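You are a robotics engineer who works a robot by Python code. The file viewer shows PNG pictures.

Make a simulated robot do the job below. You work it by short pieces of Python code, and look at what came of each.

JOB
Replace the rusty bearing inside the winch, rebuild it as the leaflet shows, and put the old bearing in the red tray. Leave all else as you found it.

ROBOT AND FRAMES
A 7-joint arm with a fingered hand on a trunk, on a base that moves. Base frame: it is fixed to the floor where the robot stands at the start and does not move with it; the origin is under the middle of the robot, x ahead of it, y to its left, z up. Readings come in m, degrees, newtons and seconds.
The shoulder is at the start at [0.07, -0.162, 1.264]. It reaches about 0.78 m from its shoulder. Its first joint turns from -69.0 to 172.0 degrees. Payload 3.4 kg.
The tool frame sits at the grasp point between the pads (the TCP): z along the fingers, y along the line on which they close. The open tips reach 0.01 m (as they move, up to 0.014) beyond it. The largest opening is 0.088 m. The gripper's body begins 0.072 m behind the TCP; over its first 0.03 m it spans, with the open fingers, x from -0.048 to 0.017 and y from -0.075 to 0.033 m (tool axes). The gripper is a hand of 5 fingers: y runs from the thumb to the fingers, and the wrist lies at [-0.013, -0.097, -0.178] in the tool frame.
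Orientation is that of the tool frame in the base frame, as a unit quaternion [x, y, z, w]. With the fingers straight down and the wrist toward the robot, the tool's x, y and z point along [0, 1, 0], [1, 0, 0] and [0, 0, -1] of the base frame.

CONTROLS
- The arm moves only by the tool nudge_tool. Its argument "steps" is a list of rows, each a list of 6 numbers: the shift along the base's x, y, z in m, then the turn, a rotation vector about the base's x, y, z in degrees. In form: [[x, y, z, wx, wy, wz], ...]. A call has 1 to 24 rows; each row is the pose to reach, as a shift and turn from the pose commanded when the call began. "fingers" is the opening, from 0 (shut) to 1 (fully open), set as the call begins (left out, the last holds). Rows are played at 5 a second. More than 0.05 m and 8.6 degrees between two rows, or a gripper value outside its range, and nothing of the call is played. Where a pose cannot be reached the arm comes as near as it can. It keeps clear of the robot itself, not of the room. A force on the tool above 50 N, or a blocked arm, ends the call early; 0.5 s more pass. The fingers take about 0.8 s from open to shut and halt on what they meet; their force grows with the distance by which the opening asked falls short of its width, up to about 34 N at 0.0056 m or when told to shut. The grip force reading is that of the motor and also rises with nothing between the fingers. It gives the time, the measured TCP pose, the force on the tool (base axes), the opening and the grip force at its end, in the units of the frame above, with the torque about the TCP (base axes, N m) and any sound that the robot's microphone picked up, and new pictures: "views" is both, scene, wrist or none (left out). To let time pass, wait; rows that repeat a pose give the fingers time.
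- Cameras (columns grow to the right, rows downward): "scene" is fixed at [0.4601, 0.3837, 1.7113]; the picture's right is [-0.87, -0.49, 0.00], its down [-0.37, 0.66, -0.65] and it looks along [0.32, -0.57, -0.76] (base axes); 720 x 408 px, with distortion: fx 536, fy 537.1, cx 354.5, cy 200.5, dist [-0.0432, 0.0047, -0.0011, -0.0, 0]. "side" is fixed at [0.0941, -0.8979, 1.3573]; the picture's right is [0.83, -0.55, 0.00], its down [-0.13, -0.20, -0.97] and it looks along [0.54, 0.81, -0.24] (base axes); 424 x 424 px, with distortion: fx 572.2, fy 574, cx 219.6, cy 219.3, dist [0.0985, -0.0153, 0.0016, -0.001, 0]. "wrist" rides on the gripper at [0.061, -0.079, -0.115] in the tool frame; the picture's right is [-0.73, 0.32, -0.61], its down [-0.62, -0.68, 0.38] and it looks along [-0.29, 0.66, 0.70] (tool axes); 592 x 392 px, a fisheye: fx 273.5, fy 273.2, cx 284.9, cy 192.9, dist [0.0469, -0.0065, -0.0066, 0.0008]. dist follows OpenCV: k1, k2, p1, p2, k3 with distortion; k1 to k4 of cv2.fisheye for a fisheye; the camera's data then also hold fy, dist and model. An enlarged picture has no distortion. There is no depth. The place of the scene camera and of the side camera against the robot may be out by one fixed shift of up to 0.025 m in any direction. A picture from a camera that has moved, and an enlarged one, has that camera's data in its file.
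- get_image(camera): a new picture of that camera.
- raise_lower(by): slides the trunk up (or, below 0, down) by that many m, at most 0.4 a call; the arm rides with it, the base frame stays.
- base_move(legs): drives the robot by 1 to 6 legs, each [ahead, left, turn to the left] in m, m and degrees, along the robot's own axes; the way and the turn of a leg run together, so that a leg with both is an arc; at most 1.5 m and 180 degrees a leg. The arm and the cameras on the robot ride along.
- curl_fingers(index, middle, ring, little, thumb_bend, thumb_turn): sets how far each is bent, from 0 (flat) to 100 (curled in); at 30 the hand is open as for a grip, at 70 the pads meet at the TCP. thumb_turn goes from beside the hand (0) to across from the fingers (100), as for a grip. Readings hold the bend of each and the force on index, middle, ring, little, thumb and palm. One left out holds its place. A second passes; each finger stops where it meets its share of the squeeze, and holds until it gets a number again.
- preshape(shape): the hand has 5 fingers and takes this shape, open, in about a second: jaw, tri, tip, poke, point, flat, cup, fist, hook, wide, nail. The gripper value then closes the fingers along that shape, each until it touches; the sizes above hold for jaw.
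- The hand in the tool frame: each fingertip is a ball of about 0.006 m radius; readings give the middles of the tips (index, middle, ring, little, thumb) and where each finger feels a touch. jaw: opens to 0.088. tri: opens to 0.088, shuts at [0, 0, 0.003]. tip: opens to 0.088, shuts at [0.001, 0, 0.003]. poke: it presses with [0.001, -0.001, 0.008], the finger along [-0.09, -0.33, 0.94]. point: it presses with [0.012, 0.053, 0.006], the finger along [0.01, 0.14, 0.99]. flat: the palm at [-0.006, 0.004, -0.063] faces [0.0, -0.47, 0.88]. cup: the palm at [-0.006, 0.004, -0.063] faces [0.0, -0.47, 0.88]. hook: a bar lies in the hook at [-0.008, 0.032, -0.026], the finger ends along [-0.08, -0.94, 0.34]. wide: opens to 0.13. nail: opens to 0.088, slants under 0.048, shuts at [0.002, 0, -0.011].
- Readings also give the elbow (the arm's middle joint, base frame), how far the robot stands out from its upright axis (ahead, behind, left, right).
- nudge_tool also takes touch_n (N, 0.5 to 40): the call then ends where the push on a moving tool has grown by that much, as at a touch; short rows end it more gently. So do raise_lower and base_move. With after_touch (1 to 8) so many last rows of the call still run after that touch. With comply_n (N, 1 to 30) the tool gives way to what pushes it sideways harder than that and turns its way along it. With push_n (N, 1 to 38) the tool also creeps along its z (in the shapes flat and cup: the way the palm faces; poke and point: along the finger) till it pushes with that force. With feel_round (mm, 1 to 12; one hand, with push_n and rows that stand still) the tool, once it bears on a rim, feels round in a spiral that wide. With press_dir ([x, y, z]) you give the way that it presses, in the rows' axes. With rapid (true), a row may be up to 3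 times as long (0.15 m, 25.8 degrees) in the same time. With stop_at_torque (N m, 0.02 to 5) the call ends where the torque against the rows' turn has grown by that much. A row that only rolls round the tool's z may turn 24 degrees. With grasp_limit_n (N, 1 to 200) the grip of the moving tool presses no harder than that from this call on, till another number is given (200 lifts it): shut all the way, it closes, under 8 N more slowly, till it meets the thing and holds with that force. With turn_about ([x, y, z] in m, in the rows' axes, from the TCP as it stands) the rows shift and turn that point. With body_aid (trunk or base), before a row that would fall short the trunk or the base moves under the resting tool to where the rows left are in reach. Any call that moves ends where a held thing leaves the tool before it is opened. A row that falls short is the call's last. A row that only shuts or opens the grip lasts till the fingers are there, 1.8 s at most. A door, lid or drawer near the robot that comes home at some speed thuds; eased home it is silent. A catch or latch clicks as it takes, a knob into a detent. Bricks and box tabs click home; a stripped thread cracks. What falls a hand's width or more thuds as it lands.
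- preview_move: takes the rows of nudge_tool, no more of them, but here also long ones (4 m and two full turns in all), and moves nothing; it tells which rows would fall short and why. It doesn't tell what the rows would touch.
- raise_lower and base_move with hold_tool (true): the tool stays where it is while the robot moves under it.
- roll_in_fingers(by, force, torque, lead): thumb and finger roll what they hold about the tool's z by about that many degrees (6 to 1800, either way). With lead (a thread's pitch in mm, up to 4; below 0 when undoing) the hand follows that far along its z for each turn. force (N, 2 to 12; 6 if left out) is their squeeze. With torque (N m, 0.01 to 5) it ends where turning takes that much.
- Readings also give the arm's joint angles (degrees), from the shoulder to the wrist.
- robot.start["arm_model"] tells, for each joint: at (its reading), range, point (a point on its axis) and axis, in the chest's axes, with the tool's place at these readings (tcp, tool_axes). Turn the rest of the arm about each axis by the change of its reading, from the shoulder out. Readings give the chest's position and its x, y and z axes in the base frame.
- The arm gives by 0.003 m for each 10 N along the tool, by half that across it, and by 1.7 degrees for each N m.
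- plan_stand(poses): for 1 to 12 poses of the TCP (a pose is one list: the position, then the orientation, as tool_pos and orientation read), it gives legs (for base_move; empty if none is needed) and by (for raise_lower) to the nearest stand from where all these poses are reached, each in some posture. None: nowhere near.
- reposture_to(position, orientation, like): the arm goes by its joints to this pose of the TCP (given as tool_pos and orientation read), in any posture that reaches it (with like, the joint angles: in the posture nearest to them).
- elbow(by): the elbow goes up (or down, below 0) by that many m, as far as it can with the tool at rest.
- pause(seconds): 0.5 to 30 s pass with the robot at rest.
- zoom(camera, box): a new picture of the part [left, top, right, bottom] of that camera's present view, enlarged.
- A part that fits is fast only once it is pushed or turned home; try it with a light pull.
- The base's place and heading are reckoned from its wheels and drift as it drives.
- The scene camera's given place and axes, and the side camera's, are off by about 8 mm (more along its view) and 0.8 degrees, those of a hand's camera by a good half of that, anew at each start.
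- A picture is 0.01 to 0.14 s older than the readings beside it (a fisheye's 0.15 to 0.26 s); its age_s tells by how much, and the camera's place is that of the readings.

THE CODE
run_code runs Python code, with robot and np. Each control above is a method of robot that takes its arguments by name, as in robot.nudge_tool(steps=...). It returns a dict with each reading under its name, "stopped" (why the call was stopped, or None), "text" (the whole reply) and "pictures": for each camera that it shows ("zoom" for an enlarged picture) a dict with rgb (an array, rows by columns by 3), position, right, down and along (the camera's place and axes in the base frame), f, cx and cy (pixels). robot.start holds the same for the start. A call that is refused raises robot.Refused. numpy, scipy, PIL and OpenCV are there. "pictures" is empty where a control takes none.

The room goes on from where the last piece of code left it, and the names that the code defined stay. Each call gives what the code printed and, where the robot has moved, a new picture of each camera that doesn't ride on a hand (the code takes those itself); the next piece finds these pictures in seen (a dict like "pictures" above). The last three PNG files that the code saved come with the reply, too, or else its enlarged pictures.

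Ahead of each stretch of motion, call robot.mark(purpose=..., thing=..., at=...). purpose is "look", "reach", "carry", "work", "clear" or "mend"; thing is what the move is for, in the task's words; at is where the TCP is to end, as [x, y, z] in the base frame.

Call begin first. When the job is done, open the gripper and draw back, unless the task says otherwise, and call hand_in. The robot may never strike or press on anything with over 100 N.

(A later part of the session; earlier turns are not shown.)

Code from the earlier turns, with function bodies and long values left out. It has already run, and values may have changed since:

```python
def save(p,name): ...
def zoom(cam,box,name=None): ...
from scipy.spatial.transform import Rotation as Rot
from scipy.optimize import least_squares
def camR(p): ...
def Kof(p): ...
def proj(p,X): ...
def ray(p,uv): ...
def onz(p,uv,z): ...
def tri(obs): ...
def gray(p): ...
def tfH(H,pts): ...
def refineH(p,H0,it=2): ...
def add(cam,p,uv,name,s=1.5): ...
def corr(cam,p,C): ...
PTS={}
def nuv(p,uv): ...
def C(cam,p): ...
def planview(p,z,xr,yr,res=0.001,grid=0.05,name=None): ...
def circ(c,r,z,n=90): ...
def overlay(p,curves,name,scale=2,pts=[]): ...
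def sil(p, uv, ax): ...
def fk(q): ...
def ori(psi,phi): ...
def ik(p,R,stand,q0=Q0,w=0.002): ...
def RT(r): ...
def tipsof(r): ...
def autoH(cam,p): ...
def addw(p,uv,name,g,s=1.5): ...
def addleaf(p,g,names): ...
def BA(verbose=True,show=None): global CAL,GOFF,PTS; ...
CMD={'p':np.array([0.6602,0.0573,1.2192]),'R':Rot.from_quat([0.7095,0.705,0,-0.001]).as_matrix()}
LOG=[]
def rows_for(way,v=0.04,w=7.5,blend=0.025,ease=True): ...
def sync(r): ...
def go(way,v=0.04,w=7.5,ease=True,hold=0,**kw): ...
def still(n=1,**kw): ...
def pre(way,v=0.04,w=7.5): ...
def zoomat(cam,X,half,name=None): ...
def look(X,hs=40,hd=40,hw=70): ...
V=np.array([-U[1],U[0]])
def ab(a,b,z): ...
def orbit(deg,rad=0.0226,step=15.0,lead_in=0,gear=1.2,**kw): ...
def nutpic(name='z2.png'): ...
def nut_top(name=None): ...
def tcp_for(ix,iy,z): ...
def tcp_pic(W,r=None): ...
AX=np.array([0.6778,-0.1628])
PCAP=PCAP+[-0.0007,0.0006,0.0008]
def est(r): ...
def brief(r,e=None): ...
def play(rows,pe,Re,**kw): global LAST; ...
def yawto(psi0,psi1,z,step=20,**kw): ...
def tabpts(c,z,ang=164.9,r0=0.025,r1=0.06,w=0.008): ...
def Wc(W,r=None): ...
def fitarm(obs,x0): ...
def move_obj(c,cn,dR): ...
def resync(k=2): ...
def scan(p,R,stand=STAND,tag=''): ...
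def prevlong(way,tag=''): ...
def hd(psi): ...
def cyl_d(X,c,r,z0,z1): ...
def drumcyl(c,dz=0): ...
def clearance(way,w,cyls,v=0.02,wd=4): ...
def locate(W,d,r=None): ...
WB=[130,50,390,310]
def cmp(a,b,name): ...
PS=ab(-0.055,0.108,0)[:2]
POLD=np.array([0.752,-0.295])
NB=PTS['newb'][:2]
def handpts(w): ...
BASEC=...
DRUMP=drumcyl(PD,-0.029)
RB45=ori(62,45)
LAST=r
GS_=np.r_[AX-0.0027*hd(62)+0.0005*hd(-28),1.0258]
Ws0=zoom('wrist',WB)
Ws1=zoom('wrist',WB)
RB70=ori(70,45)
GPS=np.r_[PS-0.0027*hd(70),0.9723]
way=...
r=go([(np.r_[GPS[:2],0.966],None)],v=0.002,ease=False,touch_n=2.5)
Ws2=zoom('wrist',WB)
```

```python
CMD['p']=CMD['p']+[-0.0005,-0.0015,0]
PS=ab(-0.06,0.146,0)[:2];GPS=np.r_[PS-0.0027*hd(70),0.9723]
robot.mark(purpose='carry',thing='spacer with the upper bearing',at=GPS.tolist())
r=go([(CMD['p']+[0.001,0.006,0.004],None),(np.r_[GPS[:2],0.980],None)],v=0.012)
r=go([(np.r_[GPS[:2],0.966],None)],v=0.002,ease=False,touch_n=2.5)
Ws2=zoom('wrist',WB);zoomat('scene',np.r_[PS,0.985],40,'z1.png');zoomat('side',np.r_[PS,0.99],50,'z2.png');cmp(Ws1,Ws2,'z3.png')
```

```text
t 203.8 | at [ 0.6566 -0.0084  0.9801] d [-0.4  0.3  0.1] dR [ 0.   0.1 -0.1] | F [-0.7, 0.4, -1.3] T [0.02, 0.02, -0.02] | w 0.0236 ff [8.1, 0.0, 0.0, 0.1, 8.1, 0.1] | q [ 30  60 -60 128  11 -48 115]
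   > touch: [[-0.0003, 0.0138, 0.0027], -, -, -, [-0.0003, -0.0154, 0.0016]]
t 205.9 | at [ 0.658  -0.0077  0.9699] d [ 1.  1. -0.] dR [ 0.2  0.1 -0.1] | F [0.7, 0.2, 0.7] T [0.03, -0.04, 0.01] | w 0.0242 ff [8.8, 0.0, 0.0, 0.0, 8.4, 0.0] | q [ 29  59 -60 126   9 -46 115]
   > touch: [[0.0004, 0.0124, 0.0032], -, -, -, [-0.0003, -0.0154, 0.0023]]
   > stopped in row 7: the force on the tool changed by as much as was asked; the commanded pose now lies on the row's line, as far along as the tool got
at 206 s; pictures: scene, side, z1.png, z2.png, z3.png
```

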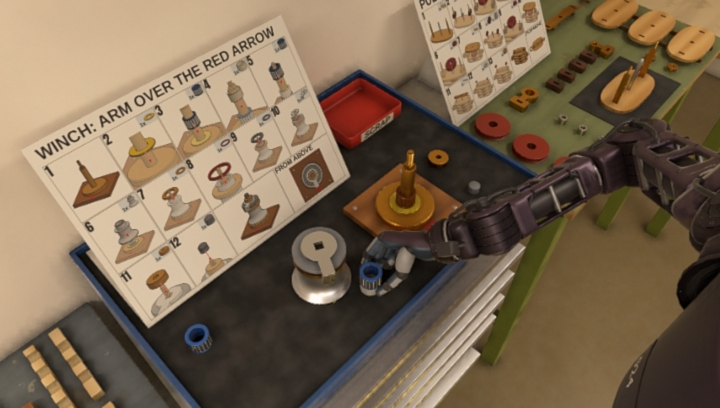

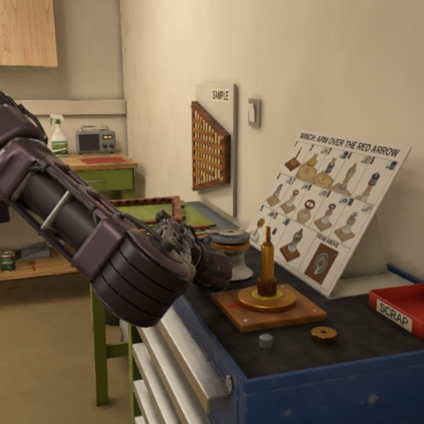

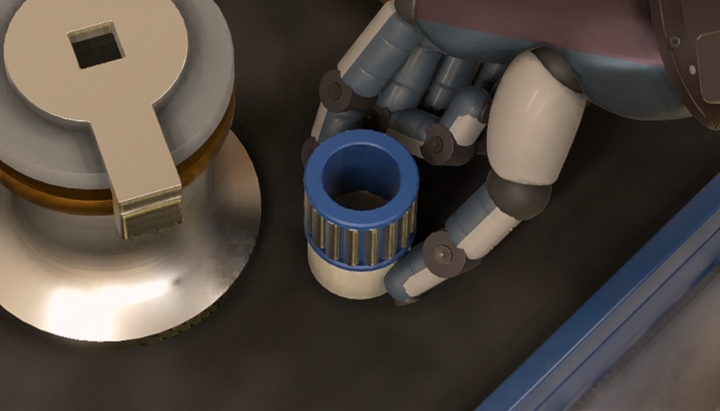

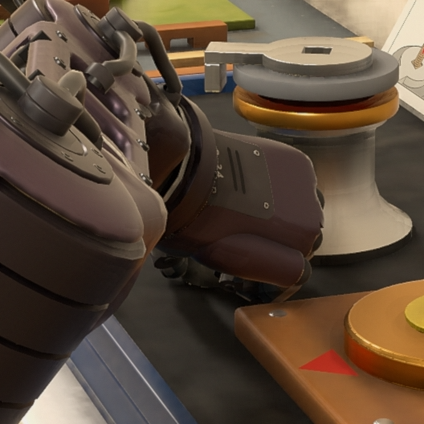

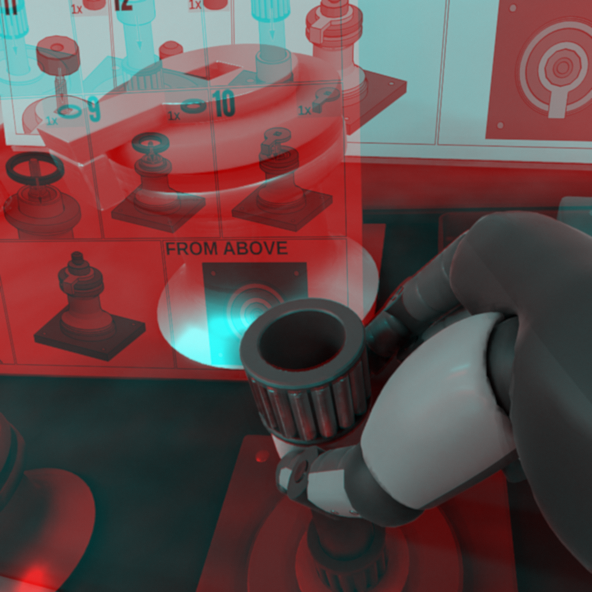

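```python
GPS=CMD['p'].copy()+[0.0005,0.0005,0];CMD['p']=GPS.copy();GPSR=CMD['R'].copy()
robot.mark(purpose='clear',thing='spacer with the upper bearing',at=(GPS+np.r_[-0.02*hd(70),0.04]).tolist())
r=still(fingers=0.58)
PSC=[(PS,0.017,0.9,1.006)];RUST=[(AX,0.017,0.9,1.015)]
GR=np.r_[AX-0.0027*hd(62)+0.0005*hd(-28),1.0065]
way=[(GPS+np.r_[-0.005*hd(70),0.012],None),(GPS+np.r_[-0.022*hd(70),0.045],None),(ab(-0.072,0.05,1.035),None),(ab(-0.066,-0.015,1.03),ori(66,45)),(np.r_[AX-0.042*hd(62),1.02],RB45),(np.r_[AX-0.014*hd(62),1.010],None)]
clearance(way,0.051,BASEC+DRUMP+PSC+RUST,v=0.012);pre(way,0.02)
zoomat('scene',np.r_[PS,0.985],40,'z1.png');
```

```text
t 207.4 | at [ 0.6581 -0.0079  0.9696] d [ 0.6  0.4 -0.3] dR [ 0.   0.1 -0.1] | F [-1.1, 0.5, 0.6] T [0.0, 0.03, -0.02] | w 0.0522 ff [0.1, 0.0, 0.0, 0.4, 0.0, 0.0] | q [ 29  59 -60 126   9 -46 115]
   > mean force: [0.13, -0.04, 0.73]
   > touch: [-, -, -, [-0.045, 0.0144, -0.051], -]
clearance mm [-3  5 10 12 17 26 30 31 30 29 24 18 15 15 17 17 16 11 10 13 19 23 19 12 10]
16 rows; every row is in reach
fingertips at the last pose, as now bent (base frame): [[0.702, -0.187, 1.008], [0.655, -0.202, 1.034], [0.645, -0.213, 1.029], [0.639, -0.224, 1.027], [0.646, -0.157, 1.008]]
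at 207 s; pictures: scene, side, z1.png
```

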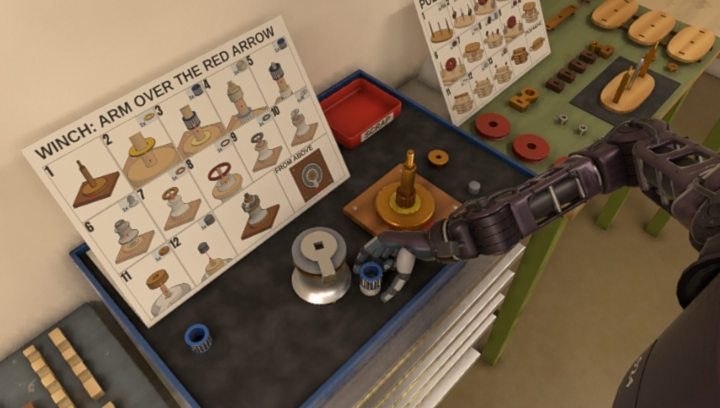

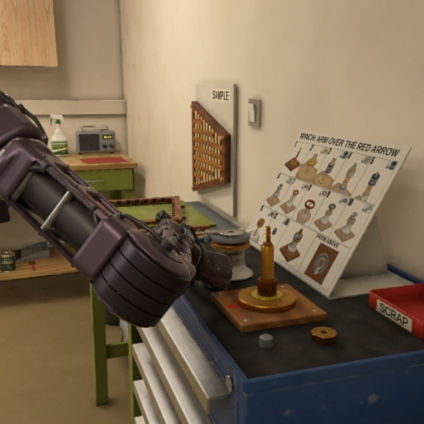

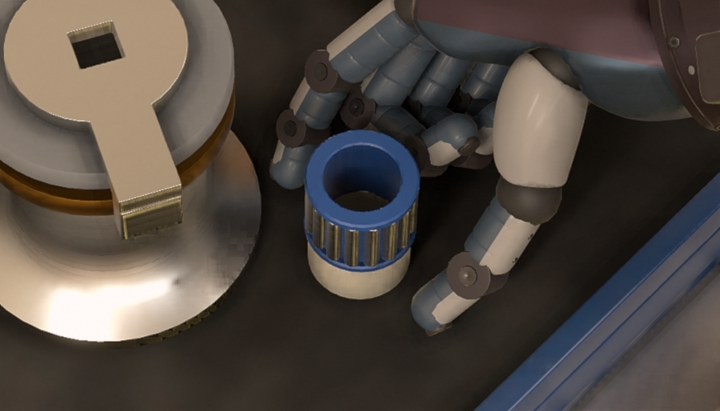

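```python
way[0]=(GPS+np.r_[-0.001*hd(70),0.014],None)
robot.mark(purpose='reach',thing='rusty bearing',at=GR.tolist())
r=go(way,v=0.018)
print(r['fingertips'])
S3,D3,W3=look(np.r_[AX,1.04],hs=40,hd=55,hw=110)
```

```text
t 211.3 | at [ 0.6714 -0.175   1.0102] d [0.2 0.1 0.2] dR [0.4 0.3 0.3] | F [-0.5, 1.0, 0.4] T [0.0, 0.02, -0.01] | w 0.0521 ff [0.1, 0.1, 0.1, 0.0, 0.1, 0.0] | q [ 24  84 -51 118  24 -23 116]
[[0.0006, 0.0316, 0.0023], [-0.0068, -0.0028, -0.0396], [-0.0214, -0.0061, -0.0456], [-0.0309, -0.0071, -0.052], [0.0009, -0.0315, 0.0025]]
at 211 s; pictures: scene, side, z1.png, z2.png, z3.png
```

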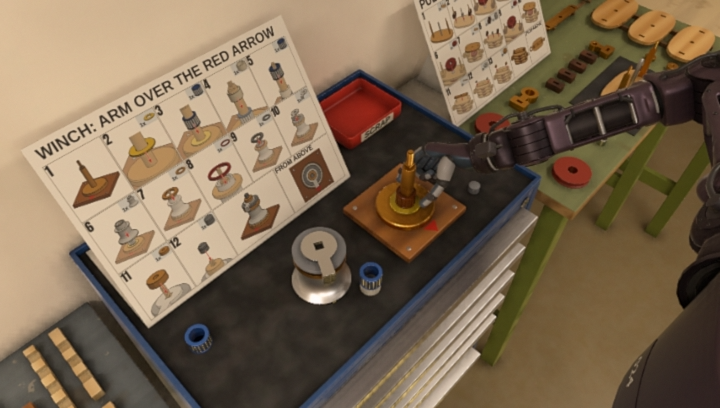

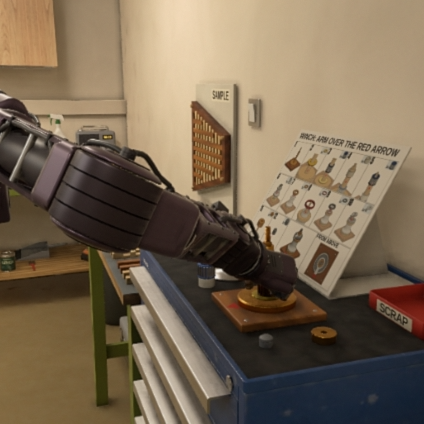

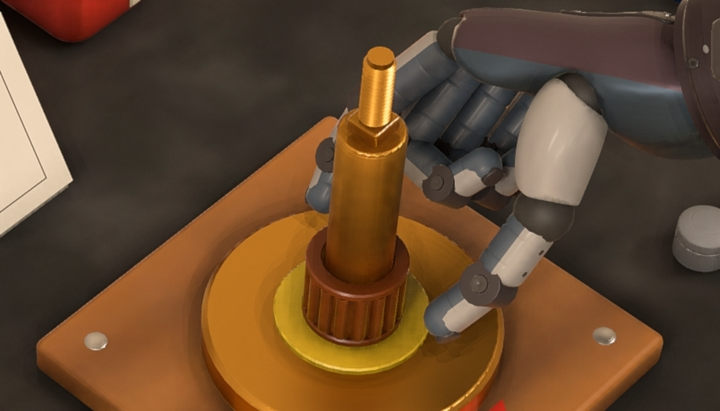

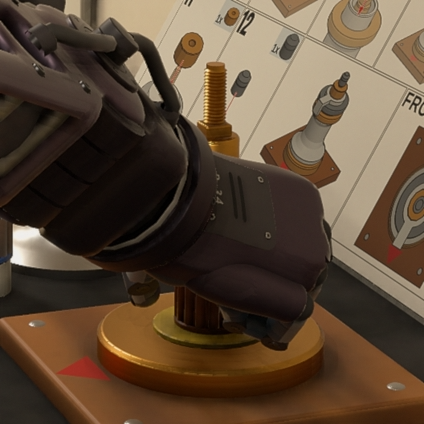

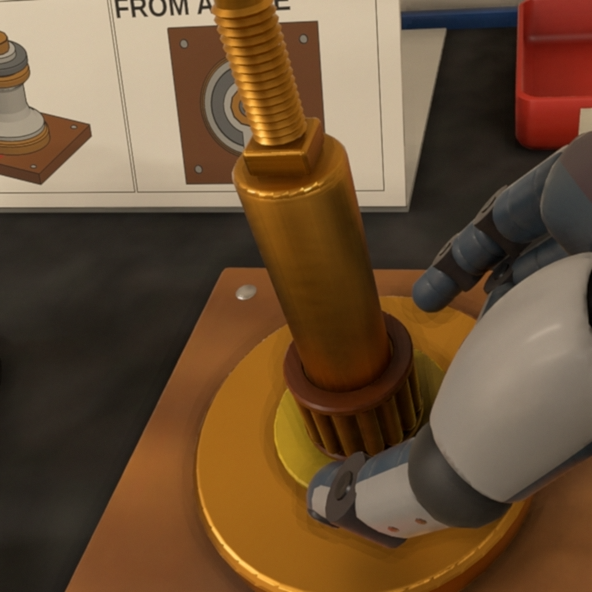

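```python
r=go([(GR,None)],v=0.008)
r=still(4,fingers=0.0,grasp_limit_n=9)
print(r['fingertips']);Wr0=zoom('wrist',WB);GRe=LOG[-1][3].copy()
robot.mark(purpose='work',thing='rusty bearing',at=[*GR[:2],1.137])
r=go([(np.r_[GR[:2],1.098],None)],v=0.0055,touch_n=7)
Wr1=zoom('wrist',WB);zoomat('scene',np.r_[AX,1.05],55,'z1.png');zoomat('side',np.r_[AX,1.05],60,'z2.png');cmp(Wr0,Wr1,'z3.png')
```

```text
t 212.3 | at [ 0.6772 -0.1654  1.0055] d [ 0.2  0.1 -1. ] dR [0.3 0.3 0.2] | F [0.2, -0.7, 0.5] T [0.02, 0.01, -0.01] | w 0.0521 ff [0.0, 0.0, 0.0, 0.0, 0.1, 0.0] | q [ 25  81 -51 118  24 -25 114]
t 214.6 | at [ 0.6772 -0.1653  1.0055] d [ 0.2  0.2 -1. ] dR [0.3 0.3 0.2] | F [-0.5, 0.0, -1.0] T [0.0, -0.03, 0.03] | w 0.0264 ff [8.9, 0.1, 0.0, 0.1, 8.8, 0.0] | q [ 25  81 -51 118  24 -25 114]
   > mean force: [0.24, 0.04, -0.12]
   > touch: [[0.0005, 0.0154, 0.0039], -, -, -, [-0.0002, -0.0179, 0.0033]]
[[-0.0006, 0.0185, 0.0026], [-0.0068, -0.0022, -0.0481], [-0.0209, -0.0061, -0.0534], [-0.0296, -0.0067, -0.0579], [0.0008, -0.022, 0.0031]]
t 218.9 | at [ 0.6767 -0.1659  1.0975] d [-0.3 -0.5 -0.5] dR [0.4 0.3 0.4] | F [0.2, 0.0, -0.3] T [0.03, 0.0, -0.01] | w 0.0262 ff [9.0, 0.0, 0.0, 0.0, 9.0, 0.0] | q [ 35  88 -46 125  48 -32 101]
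   > touch: [[-0.0003, 0.0146, 0.0034], -, -, -, [0.0, -0.0183, 0.0024]]
at 219 s; pictures: scene, side, z1.png, z2.png, z3.png
```

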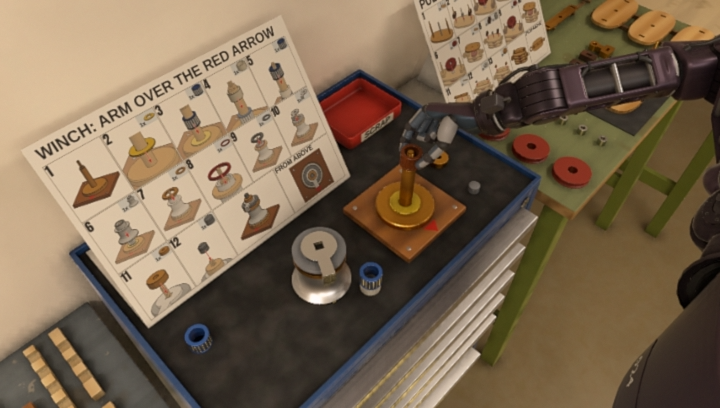

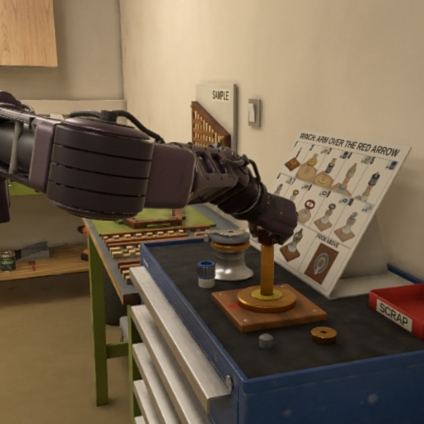

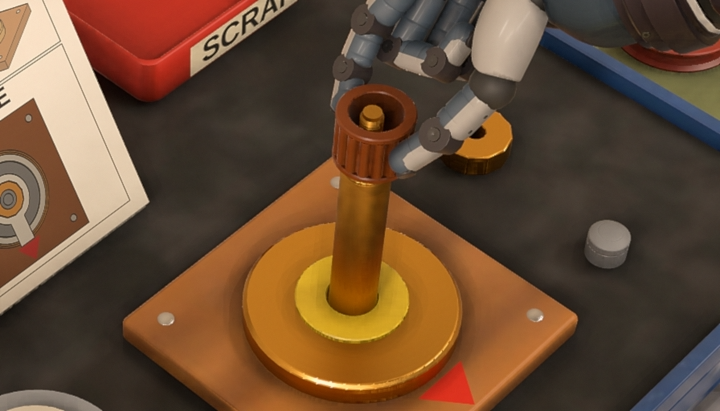

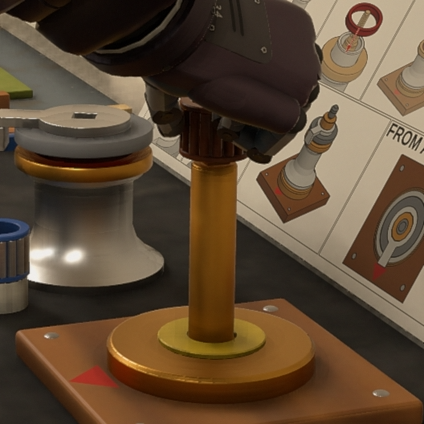

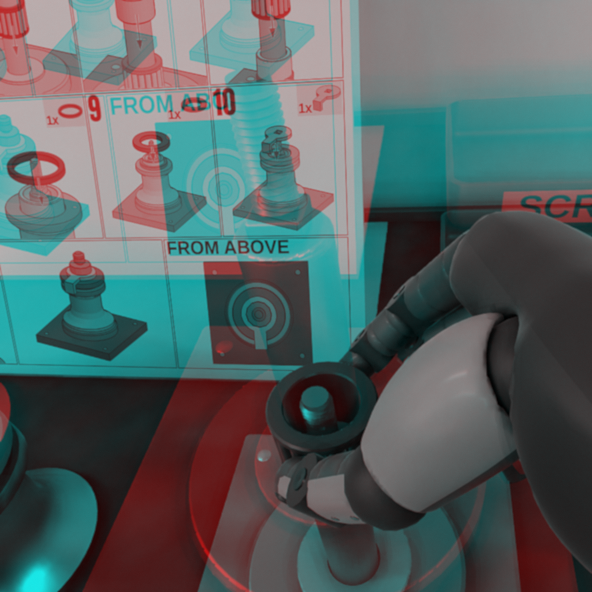

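```python
GOLD=np.r_[POLD-0.0027*hd(62),0.977]
SMALL=[(np.array([0.6764,-0.3035]),0.019,0.9,0.974),(PCAP[:2],0.011,0.9,0.977)]
way=[(np.r_[GR[:2],1.137],None),(np.r_[0.6*GR[:2]+0.4*GOLD[:2],1.135],None),(np.r_[GOLD[:2],1.06],None),(np.r_[GOLD[:2],0.985],None)]
clearance(way,0.03,BASEC+SMALL,v=0.02);pre(way,0.028)
robot.mark(purpose='carry',thing='rusty bearing',at=GOLD.tolist())
r=go(way,v=0.026)
r=go([(np.r_[GOLD[:2],0.970],None)],v=0.002,ease=False,touch_n=2.5)
zoomat('scene',np.r_[POLD,0.975],40,'z1.png');zoomat('side',np.r_[POLD,0.99],50,'z2.png');Wr2=zoom('wrist',WB,'z3.png')
```

```text
clearance mm [ 9 17 22 22 32 44 55 68 79 93 91 80 64 44 25 15]
12 rows; every row is in reach
fingertips at the last pose, as now bent (base frame): [[0.77, -0.303, 0.983], [0.733, -0.33, 1.015], [0.724, -0.342, 1.009], [0.719, -0.35, 1.005], [0.734, -0.284, 0.983]]
t 222.5 | at [ 0.7522 -0.2954  0.987 ] d [1.4 2.  2. ] dR [ 0.1  0.1 -0. ] | F [0.3, -0.4, -1.0] T [0.01, -0.02, 0.0] | w 0.0248 ff [8.3, 0.0, 0.1, 0.0, 8.4, 0.0] | q [ 31  71 -45  78 106 -23  24]
   > touch: [[-0.0002, 0.0157, 0.0034], -, -, -, [-0.0002, -0.017, 0.0034]]
t 224.5 | at [ 0.7507 -0.2975  0.9772] d [ 0.  -0.1 -0. ] dR [-0. -0.  0.] | F [-0.4, 0.6, 0.5] T [0.02, -0.03, 0.01] | w 0.0264 ff [8.9, 0.1, 0.0, 0.0, 9.0, 0.1] | q [ 30  70 -44  77 107 -22  21]
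   > touch: [[-0.0013, 0.0152, 0.0022], -, -, -, [-0.0001, -0.0168, 0.0019]]
   > stopped in row 7: the force on the tool changed by as much as was asked; the commanded pose now lies on the row's line, as far along as the tool got
at 224 s; pictures: scene, side, z1.png, z2.png, z3.png
```

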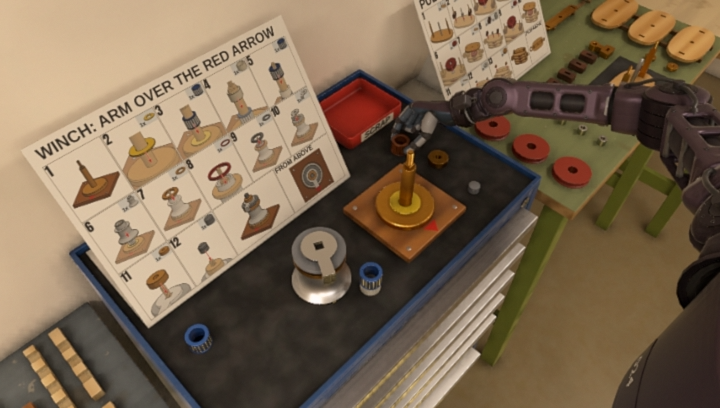

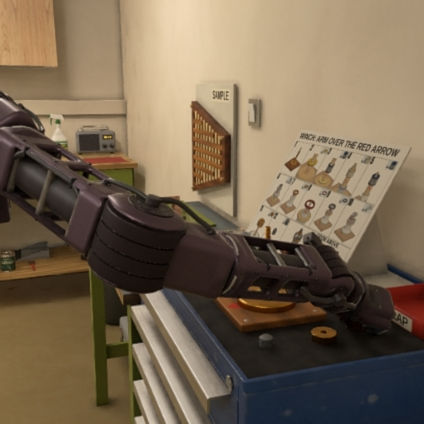

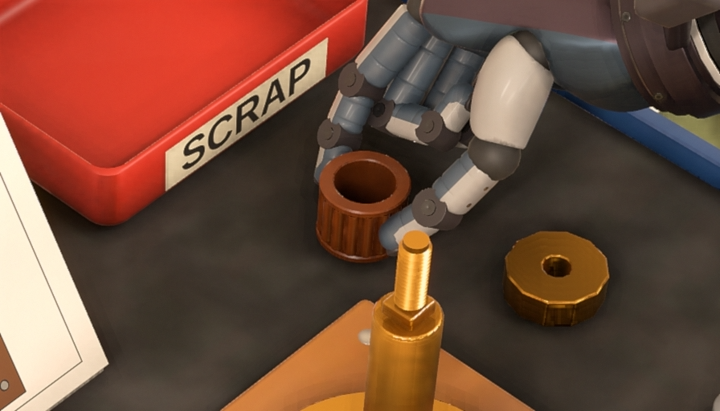

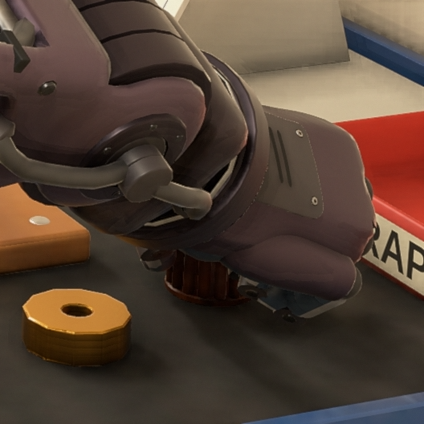

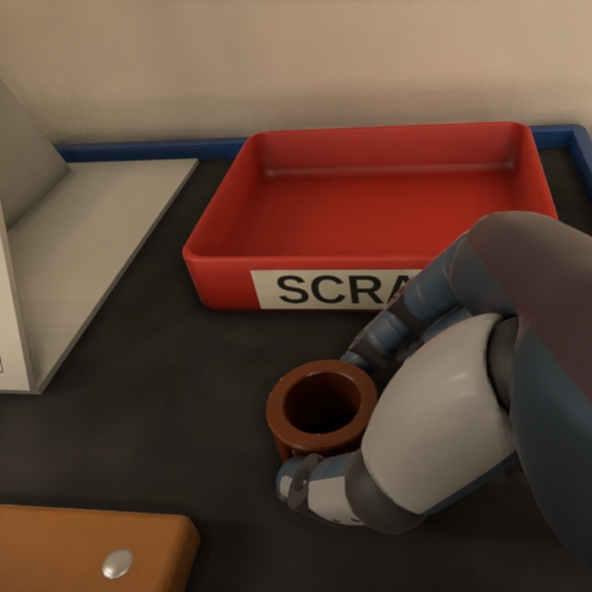

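```python
GOLD=CMD['p'].copy()
robot.mark(purpose='clear',thing='rusty bearing',at=(GOLD+[0,0,0.04]).tolist())
r=still(fingers=0.6)
GN=np.r_[NB-0.0027*hd(62)+0.0005*hd(-28),0.977]
way=[(GOLD+np.r_[-0.004*hd(62),0.03],None),(np.r_[GOLD[:2]+[0,0.02],1.10],None),([0.765,-0.17,1.135],None),([0.795,0.05,1.125],None),(np.r_[NB-0.02*hd(62),1.06],None),(np.r_[NB-0.016*hd(62),0.990],None)]
def leafclear(way,w):
    rows,_,_=rows_for(way,0.02,4);H=handpts(w);n=np.cross(PTS['L00']-PTS['L02'],PTS['L22']-PTS['L02']);n/=np.linalg.norm(n);n*=-np.sign(n[0]);out=[]
    for rw in rows:
        R=Rot.from_rotvec(np.radians(rw[3:])).as_matrix()@CMD['R'];X=CMD['p']+rw[:3]+H[:,:3]@R.T;m=(X[:,:2]-AX)@V>-0.01
        out.append((((X-PTS['L12'])@n-H[:,3])[m]).min() if m.any() else 0.999)
    print('leaflet mm',int(min(out)*1000))
clearance(way,0.053,BASEC+SMALL+DRUMP+PSC,v=0.025);leafclear(way,0.053);pre(way,0.04)
robot.mark(purpose='reach',thing='new bearing',at=GN.tolist())
r=go(way,v=0.036)
print(r['fingertips'])
S3,D3,W3=look(np.r_[NB,0.98],hs=34,hd=35,hw=80)
Wn=zoom('wrist',WB)
```

```text
t 226.0 | at [ 0.7516 -0.2967  0.9771] d [ 0.8  0.7 -0.1] dR [ 0.1  0.1 -0. ] | F [-0.3, 0.3, -0.7] T [-0.02, 0.04, 0.04] | w 0.0545 ff [0.0, 0.1, 0.0, 0.0, 0.0, 0.1] | q [ 30  70 -44  77 106 -22  22]
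   > mean force: [-0.04, -0.08, 0.2]
clearance mm [19 41 61 80 94 87 72 57 49 51 54 59 66 66 71 68 64 63 65 63 54 51 52 56 58 57 45 32 20]
leaflet mm 41
18 rows; every row is in reach
fingertips at the last pose, as now bent (base frame): [[0.853, 0.172, 0.987], [0.803, 0.158, 1.013], [0.795, 0.144, 1.009], [0.789, 0.136, 1.005], [0.794, 0.202, 0.988]]
t 231.2 | at [0.8203 0.1832 0.991 ] d [-0.2 -0.6  1. ] dR [-0.   0.2 -0.3] | F [-0.2, -0.7, -0.2] T [-0.03, -0.01, -0.02] | w 0.0545 ff [0.0, 0.0, 0.0, 0.0, 0.1, 0.0] | q [ 51  12 -65  84   8 -60 113]
[[0.0002, 0.0319, 0.004], [-0.0069, -0.0038, -0.04], [-0.0208, -0.0057, -0.0469], [-0.0309, -0.0068, -0.052], [-0.0006, -0.0334, 0.0025]]
at 231 s; pictures: scene, side, z1.png, z2.png, z3.png
```

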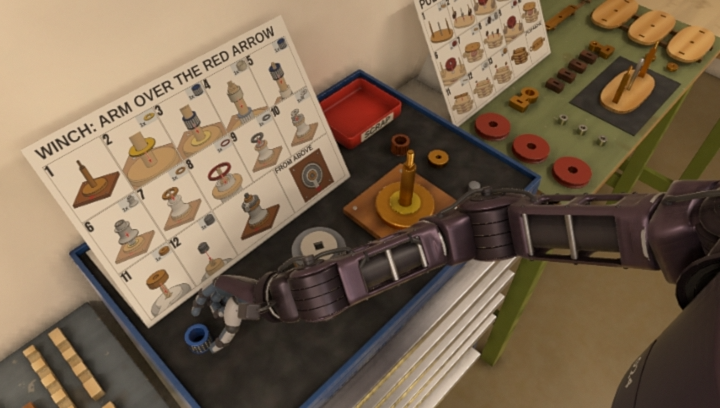

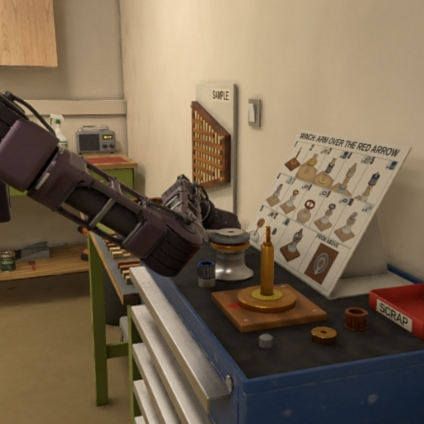

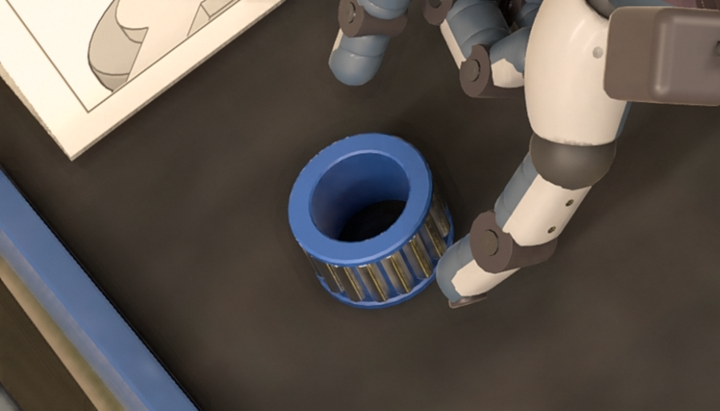

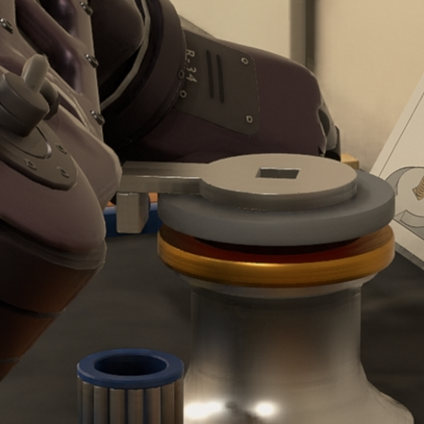

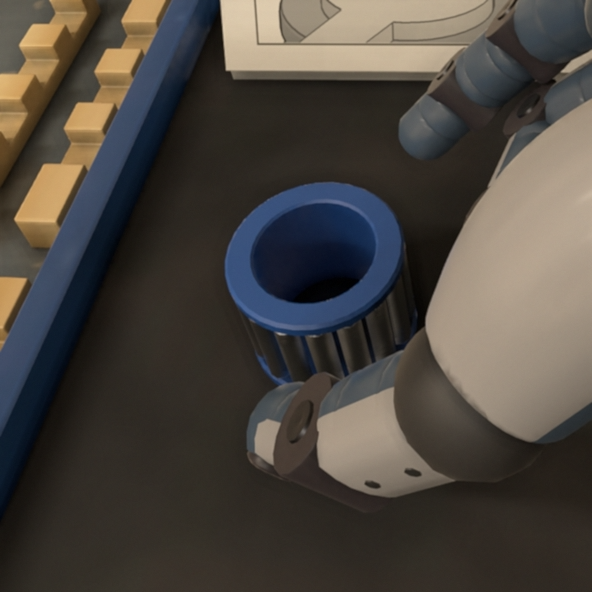

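```python
def fitcirc(obs,c0,r,z=None,tilt=False):
    "obs: (picture, pixel list on the circle); returns centre (and normal)"
    def f(x):
        c=np.r_[x[:2],x[2] if z is None else z];n=np.array([x[3],x[4],1.0]) if tilt else np.array([0,0,1.0]);n/=np.linalg.norm(n);o=[]
        for p,uv in obs:
            d=ray(p,uv);t=((c-p['position'])@n)/(d@n);X=p['position']+d*t[:,None];o.append((np.linalg.norm(X-c,axis=1)-r)*1000)
        return np.r_[np.concatenate(o),x[3:]*(0.01 if tilt else 1),(x[2]-c0[2])*1e-3]
    s=least_squares(f,np.r_[c0,0,0],x_scale=[.001]*3+[.02]*2);x=s.x
    if z is not None: x[2]=z
    print('centre',x[:3],'tilt deg',np.degrees(x[3:]).round(1),'rms mm',np.sqrt(np.mean(s.fun**2)).round(2));return x
Xw=onz(Wc(W3),(314,252),0.9858)[0];Xs=onz(C('scene',S3),(360,197),0.9858)[0];print(Xw,Xs,tri([(Wc(W3),(314,252)),(C('scene',S3),(360,197))]))
R=RT(LAST)[1];ft=np.array(LAST['fingertips']);print(proj(C('scene',S3),CMD['p']+ft[[0,4]]@R.T),'seen (352,66) (459,277)')
def armpts(r):
    Rc=np.array(r['chest axes']).T;return np.array(r['chest position'])+fk(np.array(r['joint angles']))[2]@Rc.T
A=armpts(LAST);print(A[3:])
seg=A[3]+np.linspace(0,1,30)[:,None]*(A[5]-A[3]);seg=np.vstack([seg,A[5]+np.linspace(0,1,6)[:,None]*(A[6]-A[5])])
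print('forearm axis to drum/hook/stack mm',[int(cyl_d(seg-[0,0,0.013],*c).min()*1000) for c in DRUMP+PSC])
```

```text
[0.827  0.195  0.9858] [0.8276 0.1978 0.9858] (array([0.8312, 0.1959, 0.9797]), [np.float64(0.00046805022773642766), np.float64(0.00046805022773648697)])
[[358.8914  65.0803]
 [469.461  273.4498]] seen (352,66) (459,277)
[[ 0.5229 -0.1012  1.0897]
 [ 0.5846 -0.0384  1.0837]
 [ 0.6724  0.1138  1.109 ]
 [ 0.7162  0.1256  1.0778]]
forearm axis to drum/hook/stack mm [115, 114, 90, 71, 82, 60, 90]
at 231 s; pictures: none, as the robot has not moved
```

```python
NB=np.array([0.8268,0.1958]);GN=np.r_[NB-0.0027*hd(62)+0.0005*hd(-28),0.9772]
r=go([(GN+np.r_[-0.004*hd(62),0.002],None),(GN,None)],v=0.008)
r=still(4,fingers=0.0,grasp_limit_n=9)
print(r['fingertips'])
Wn0=zoom('wrist',WB,'z2.png');zoomat('scene',np.r_[NB,0.98],34,'z1.png');cmp(Wr0,Wn0,'z3.png')
```

```text
t 232.3 | at [0.8265 0.1936 0.9762] d [ 0.5  0.4 -1. ] dR [-0.1  0.3  0. ] | F [-0.3, 0.3, -1.1] T [-0.02, -0.01, 0.0] | w 0.0545 ff [0.0, 0.1, 0.1, 0.0, 0.2, 0.0] | q [ 51  10 -65  79   7 -57 113]
t 234.5 | at [0.8275 0.1934 0.9765] d [ 1.6  0.2 -0.7] dR [-0.1  0.1 -0.1] | F [0.4, -0.3, 0.5] T [0.02, 0.0, -0.01] | w 0.029 ff [7.8, 0.0, 0.0, 0.0, 7.8, 0.0] | q [ 51  10 -65  79   7 -57 113]
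   > mean force: [-0.15, -0.25, 0.04]
   > touch: [[-0.0004, 0.0158, 0.0028], -, -, -, [0.0005, -0.0169, 0.0029]]
[[0.0007, 0.019, 0.0038], [-0.0067, -0.0031, -0.0471], [-0.0215, -0.0063, -0.0511], [-0.0304, -0.0071, -0.0566], [-0.0001, -0.0209, 0.0021]]
at 234 s; pictures: scene, side, z2.png, z1.png, z3.png
```

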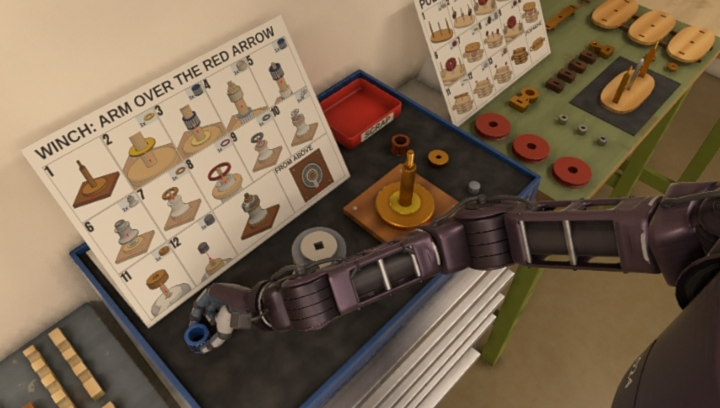

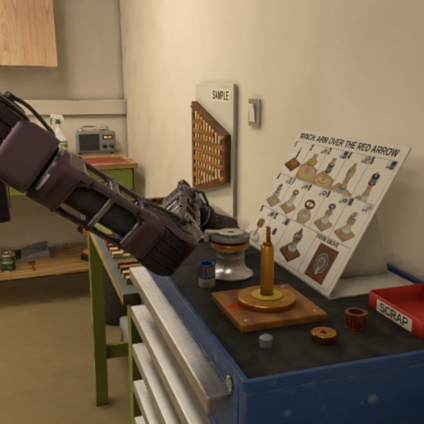

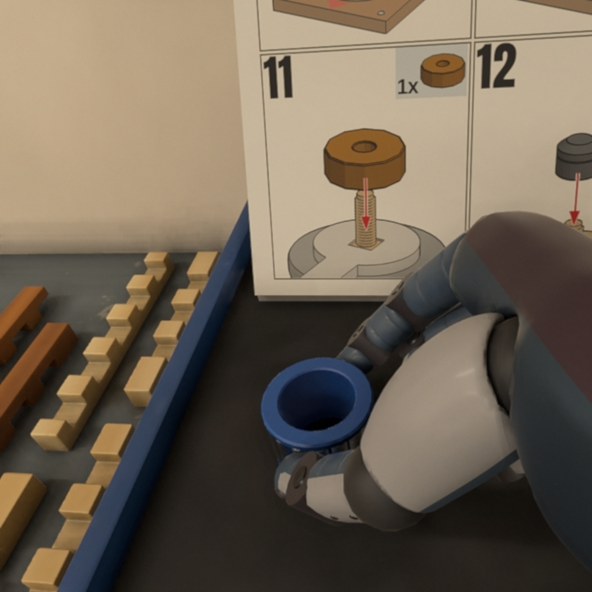

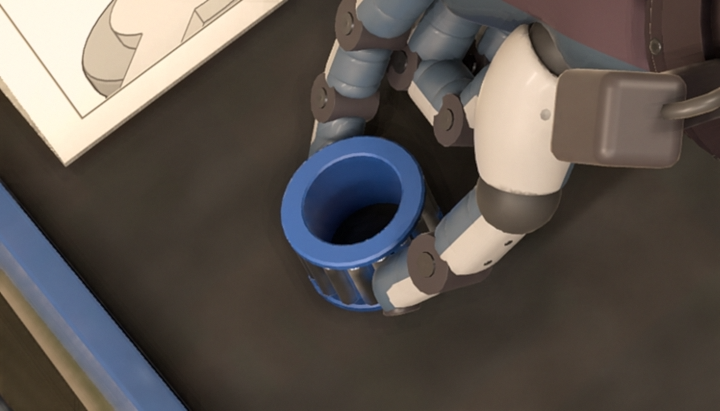

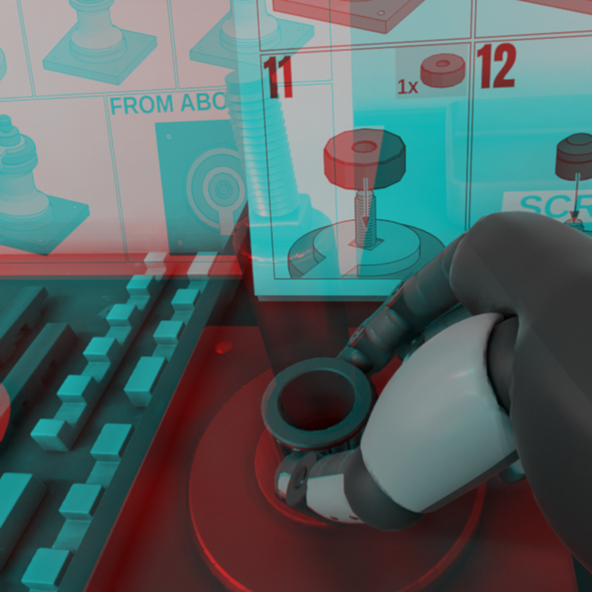

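```python
way=[(np.r_[GN[:2],1.03],None),(np.r_[GN[:2]+[-0.015,-0.03],1.12],None),([0.75,0.02,1.145],None),(np.r_[GR[:2]+[0.005,0.02],1.143],None),(np.r_[GR[:2],1.134],None)]
clearance(way,0.03,BASEC+SMALL+DRUMP+PSC,v=0.025);leafclear(way,0.03);pre(way,0.032)
robot.mark(purpose='carry',thing='new bearing',at=GR.tolist())
r=go(way,v=0.03)
r=go([(np.r_[GR[:2],1.098],None)],v=0.005,touch_n=4)
Wn1=zoom('wrist',WB);Sn1=zoomat('scene',np.r_[AX,1.09],24,'z1.png');Dn1=zoomat('side',np.r_[AX,1.08],35,'z2.png');cmp(Wr1,Wn1,'z3.png')
```

```text
clearance mm [19 43 59 65 76 89 94 83 75 74 77 78 81 81 80 66 52 37 31 35 26 22]
leaflet mm 47
17 rows; every row is in reach
fingertips at the last pose, as now bent (base frame): [[0.697, -0.17, 1.132], [0.659, -0.196, 1.162], [0.65, -0.207, 1.156], [0.644, -0.215, 1.153], [0.661, -0.153, 1.132]]
t 239.4 | at [ 0.6781 -0.1653  1.1333] d [ 1.1  0.2 -0.7] dR [0.1 0.3 0. ] | F [-1.1, 0.0, -0.5] T [-0.01, 0.02, -0.02] | w 0.0279 ff [8.2, 0.0, 0.1, 0.0, 8.1, 0.0] | q [ 59  89 -63 126  57 -37  97]
   > touch: [[-0.0003, 0.0161, 0.0027], -, -, -, [-0.0004, -0.0168, 0.0031]]
t 241.6 | at [ 0.6771 -0.1651  1.0981] d [0.1 0.4 0.1] dR [0.1 0.3 0. ] | F [-0.5, -0.2, -0.5] T [-0.02, 0.0, 0.02] | w 0.0279 ff [8.2, 0.0, 0.0, 0.0, 8.1, 0.0] | q [ 55  88 -67 126  47 -33 103]
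   > touch: [[-0.0001, 0.0158, 0.0035], -, -, -, [0.0001, -0.017, 0.0034]]
at 242 s; pictures: scene, side, z1.png, z2.png, z3.png
```

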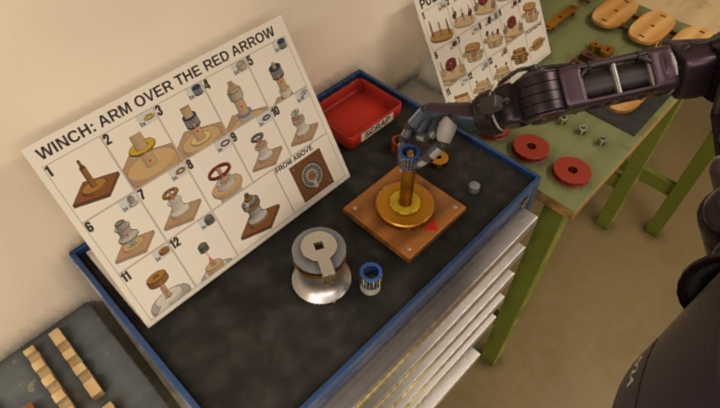

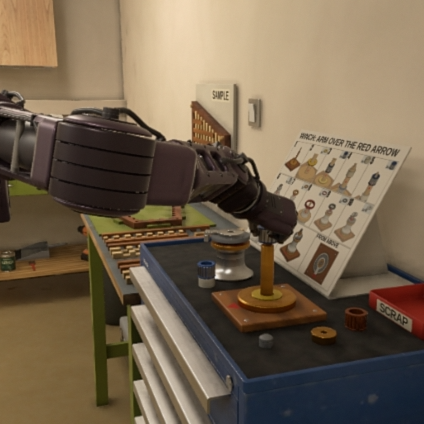

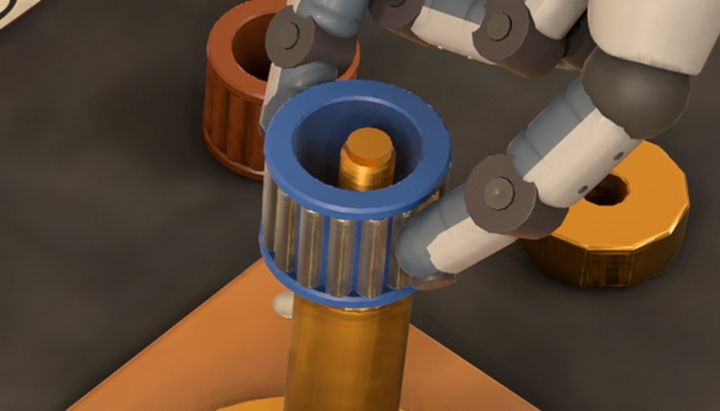

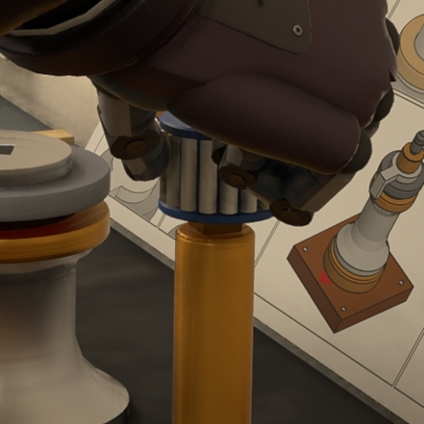

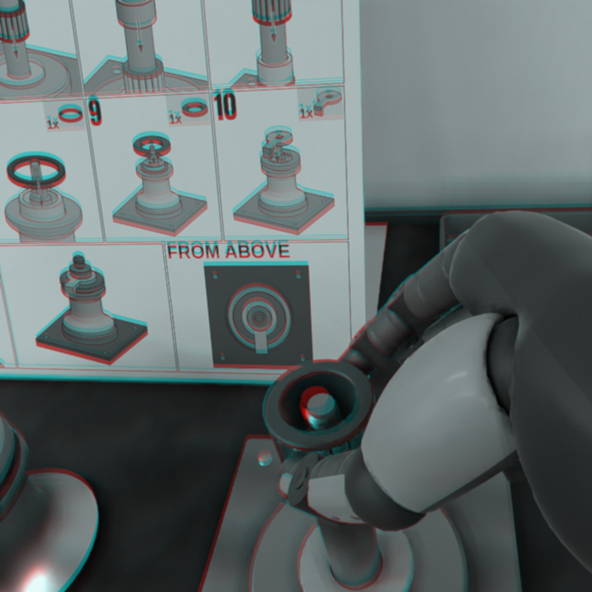

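```python
qs,qd=C('scene',Sn1),C('side',Dn1)
print('stud',proj(qs,PTS['stud']),'shaft',proj(qs,np.r_[AX,1.07]),proj(qd,np.r_[AX,1.07]))
xt=fitcirc([(qs,[(263,152),(275,113),(310,89),(358,80),(408,91),(441,120),(451,152)])],np.r_[AX,1.107],0.0168,z=1.1072)
xb=fitcirc([(qs,[(259,242),(272,277),(305,300),(350,309),(390,303)]),(qd,[(160,208),(180,218),(215,224),(250,222)])],np.r_[AX,1.083],0.0168)
print('top',(xt[:2]-AX)*1000,'bottom',(xb[:2]-AX)*1000)
overlay(qs,[circ(xt,0.0168,xt[2],40),circ(xb,0.0168,xb[2],40),circ(AX,0.011,1.0745,30)],'z1.png');overlay(qd,[circ(xt,0.0168,xt[2],40),circ(xb,0.0168,xb[2],40),circ(AX,0.011,1.0745,30)],'z2.png')
```

```text
stud [[368.2923 144.5717]] shaft [[352.1565 289.0885]] [[214.1587 249.6581]]
centre [ 0.6795 -0.162   1.1072] tilt deg [0. 0.] rms mm 0.22
centre [ 0.6796 -0.1626  1.0819] tilt deg [0. 0.] rms mm 0.29
top [1.6609 0.7922] bottom [1.8115 0.233 ]
at 242 s; pictures: z1.png, z2.png
```

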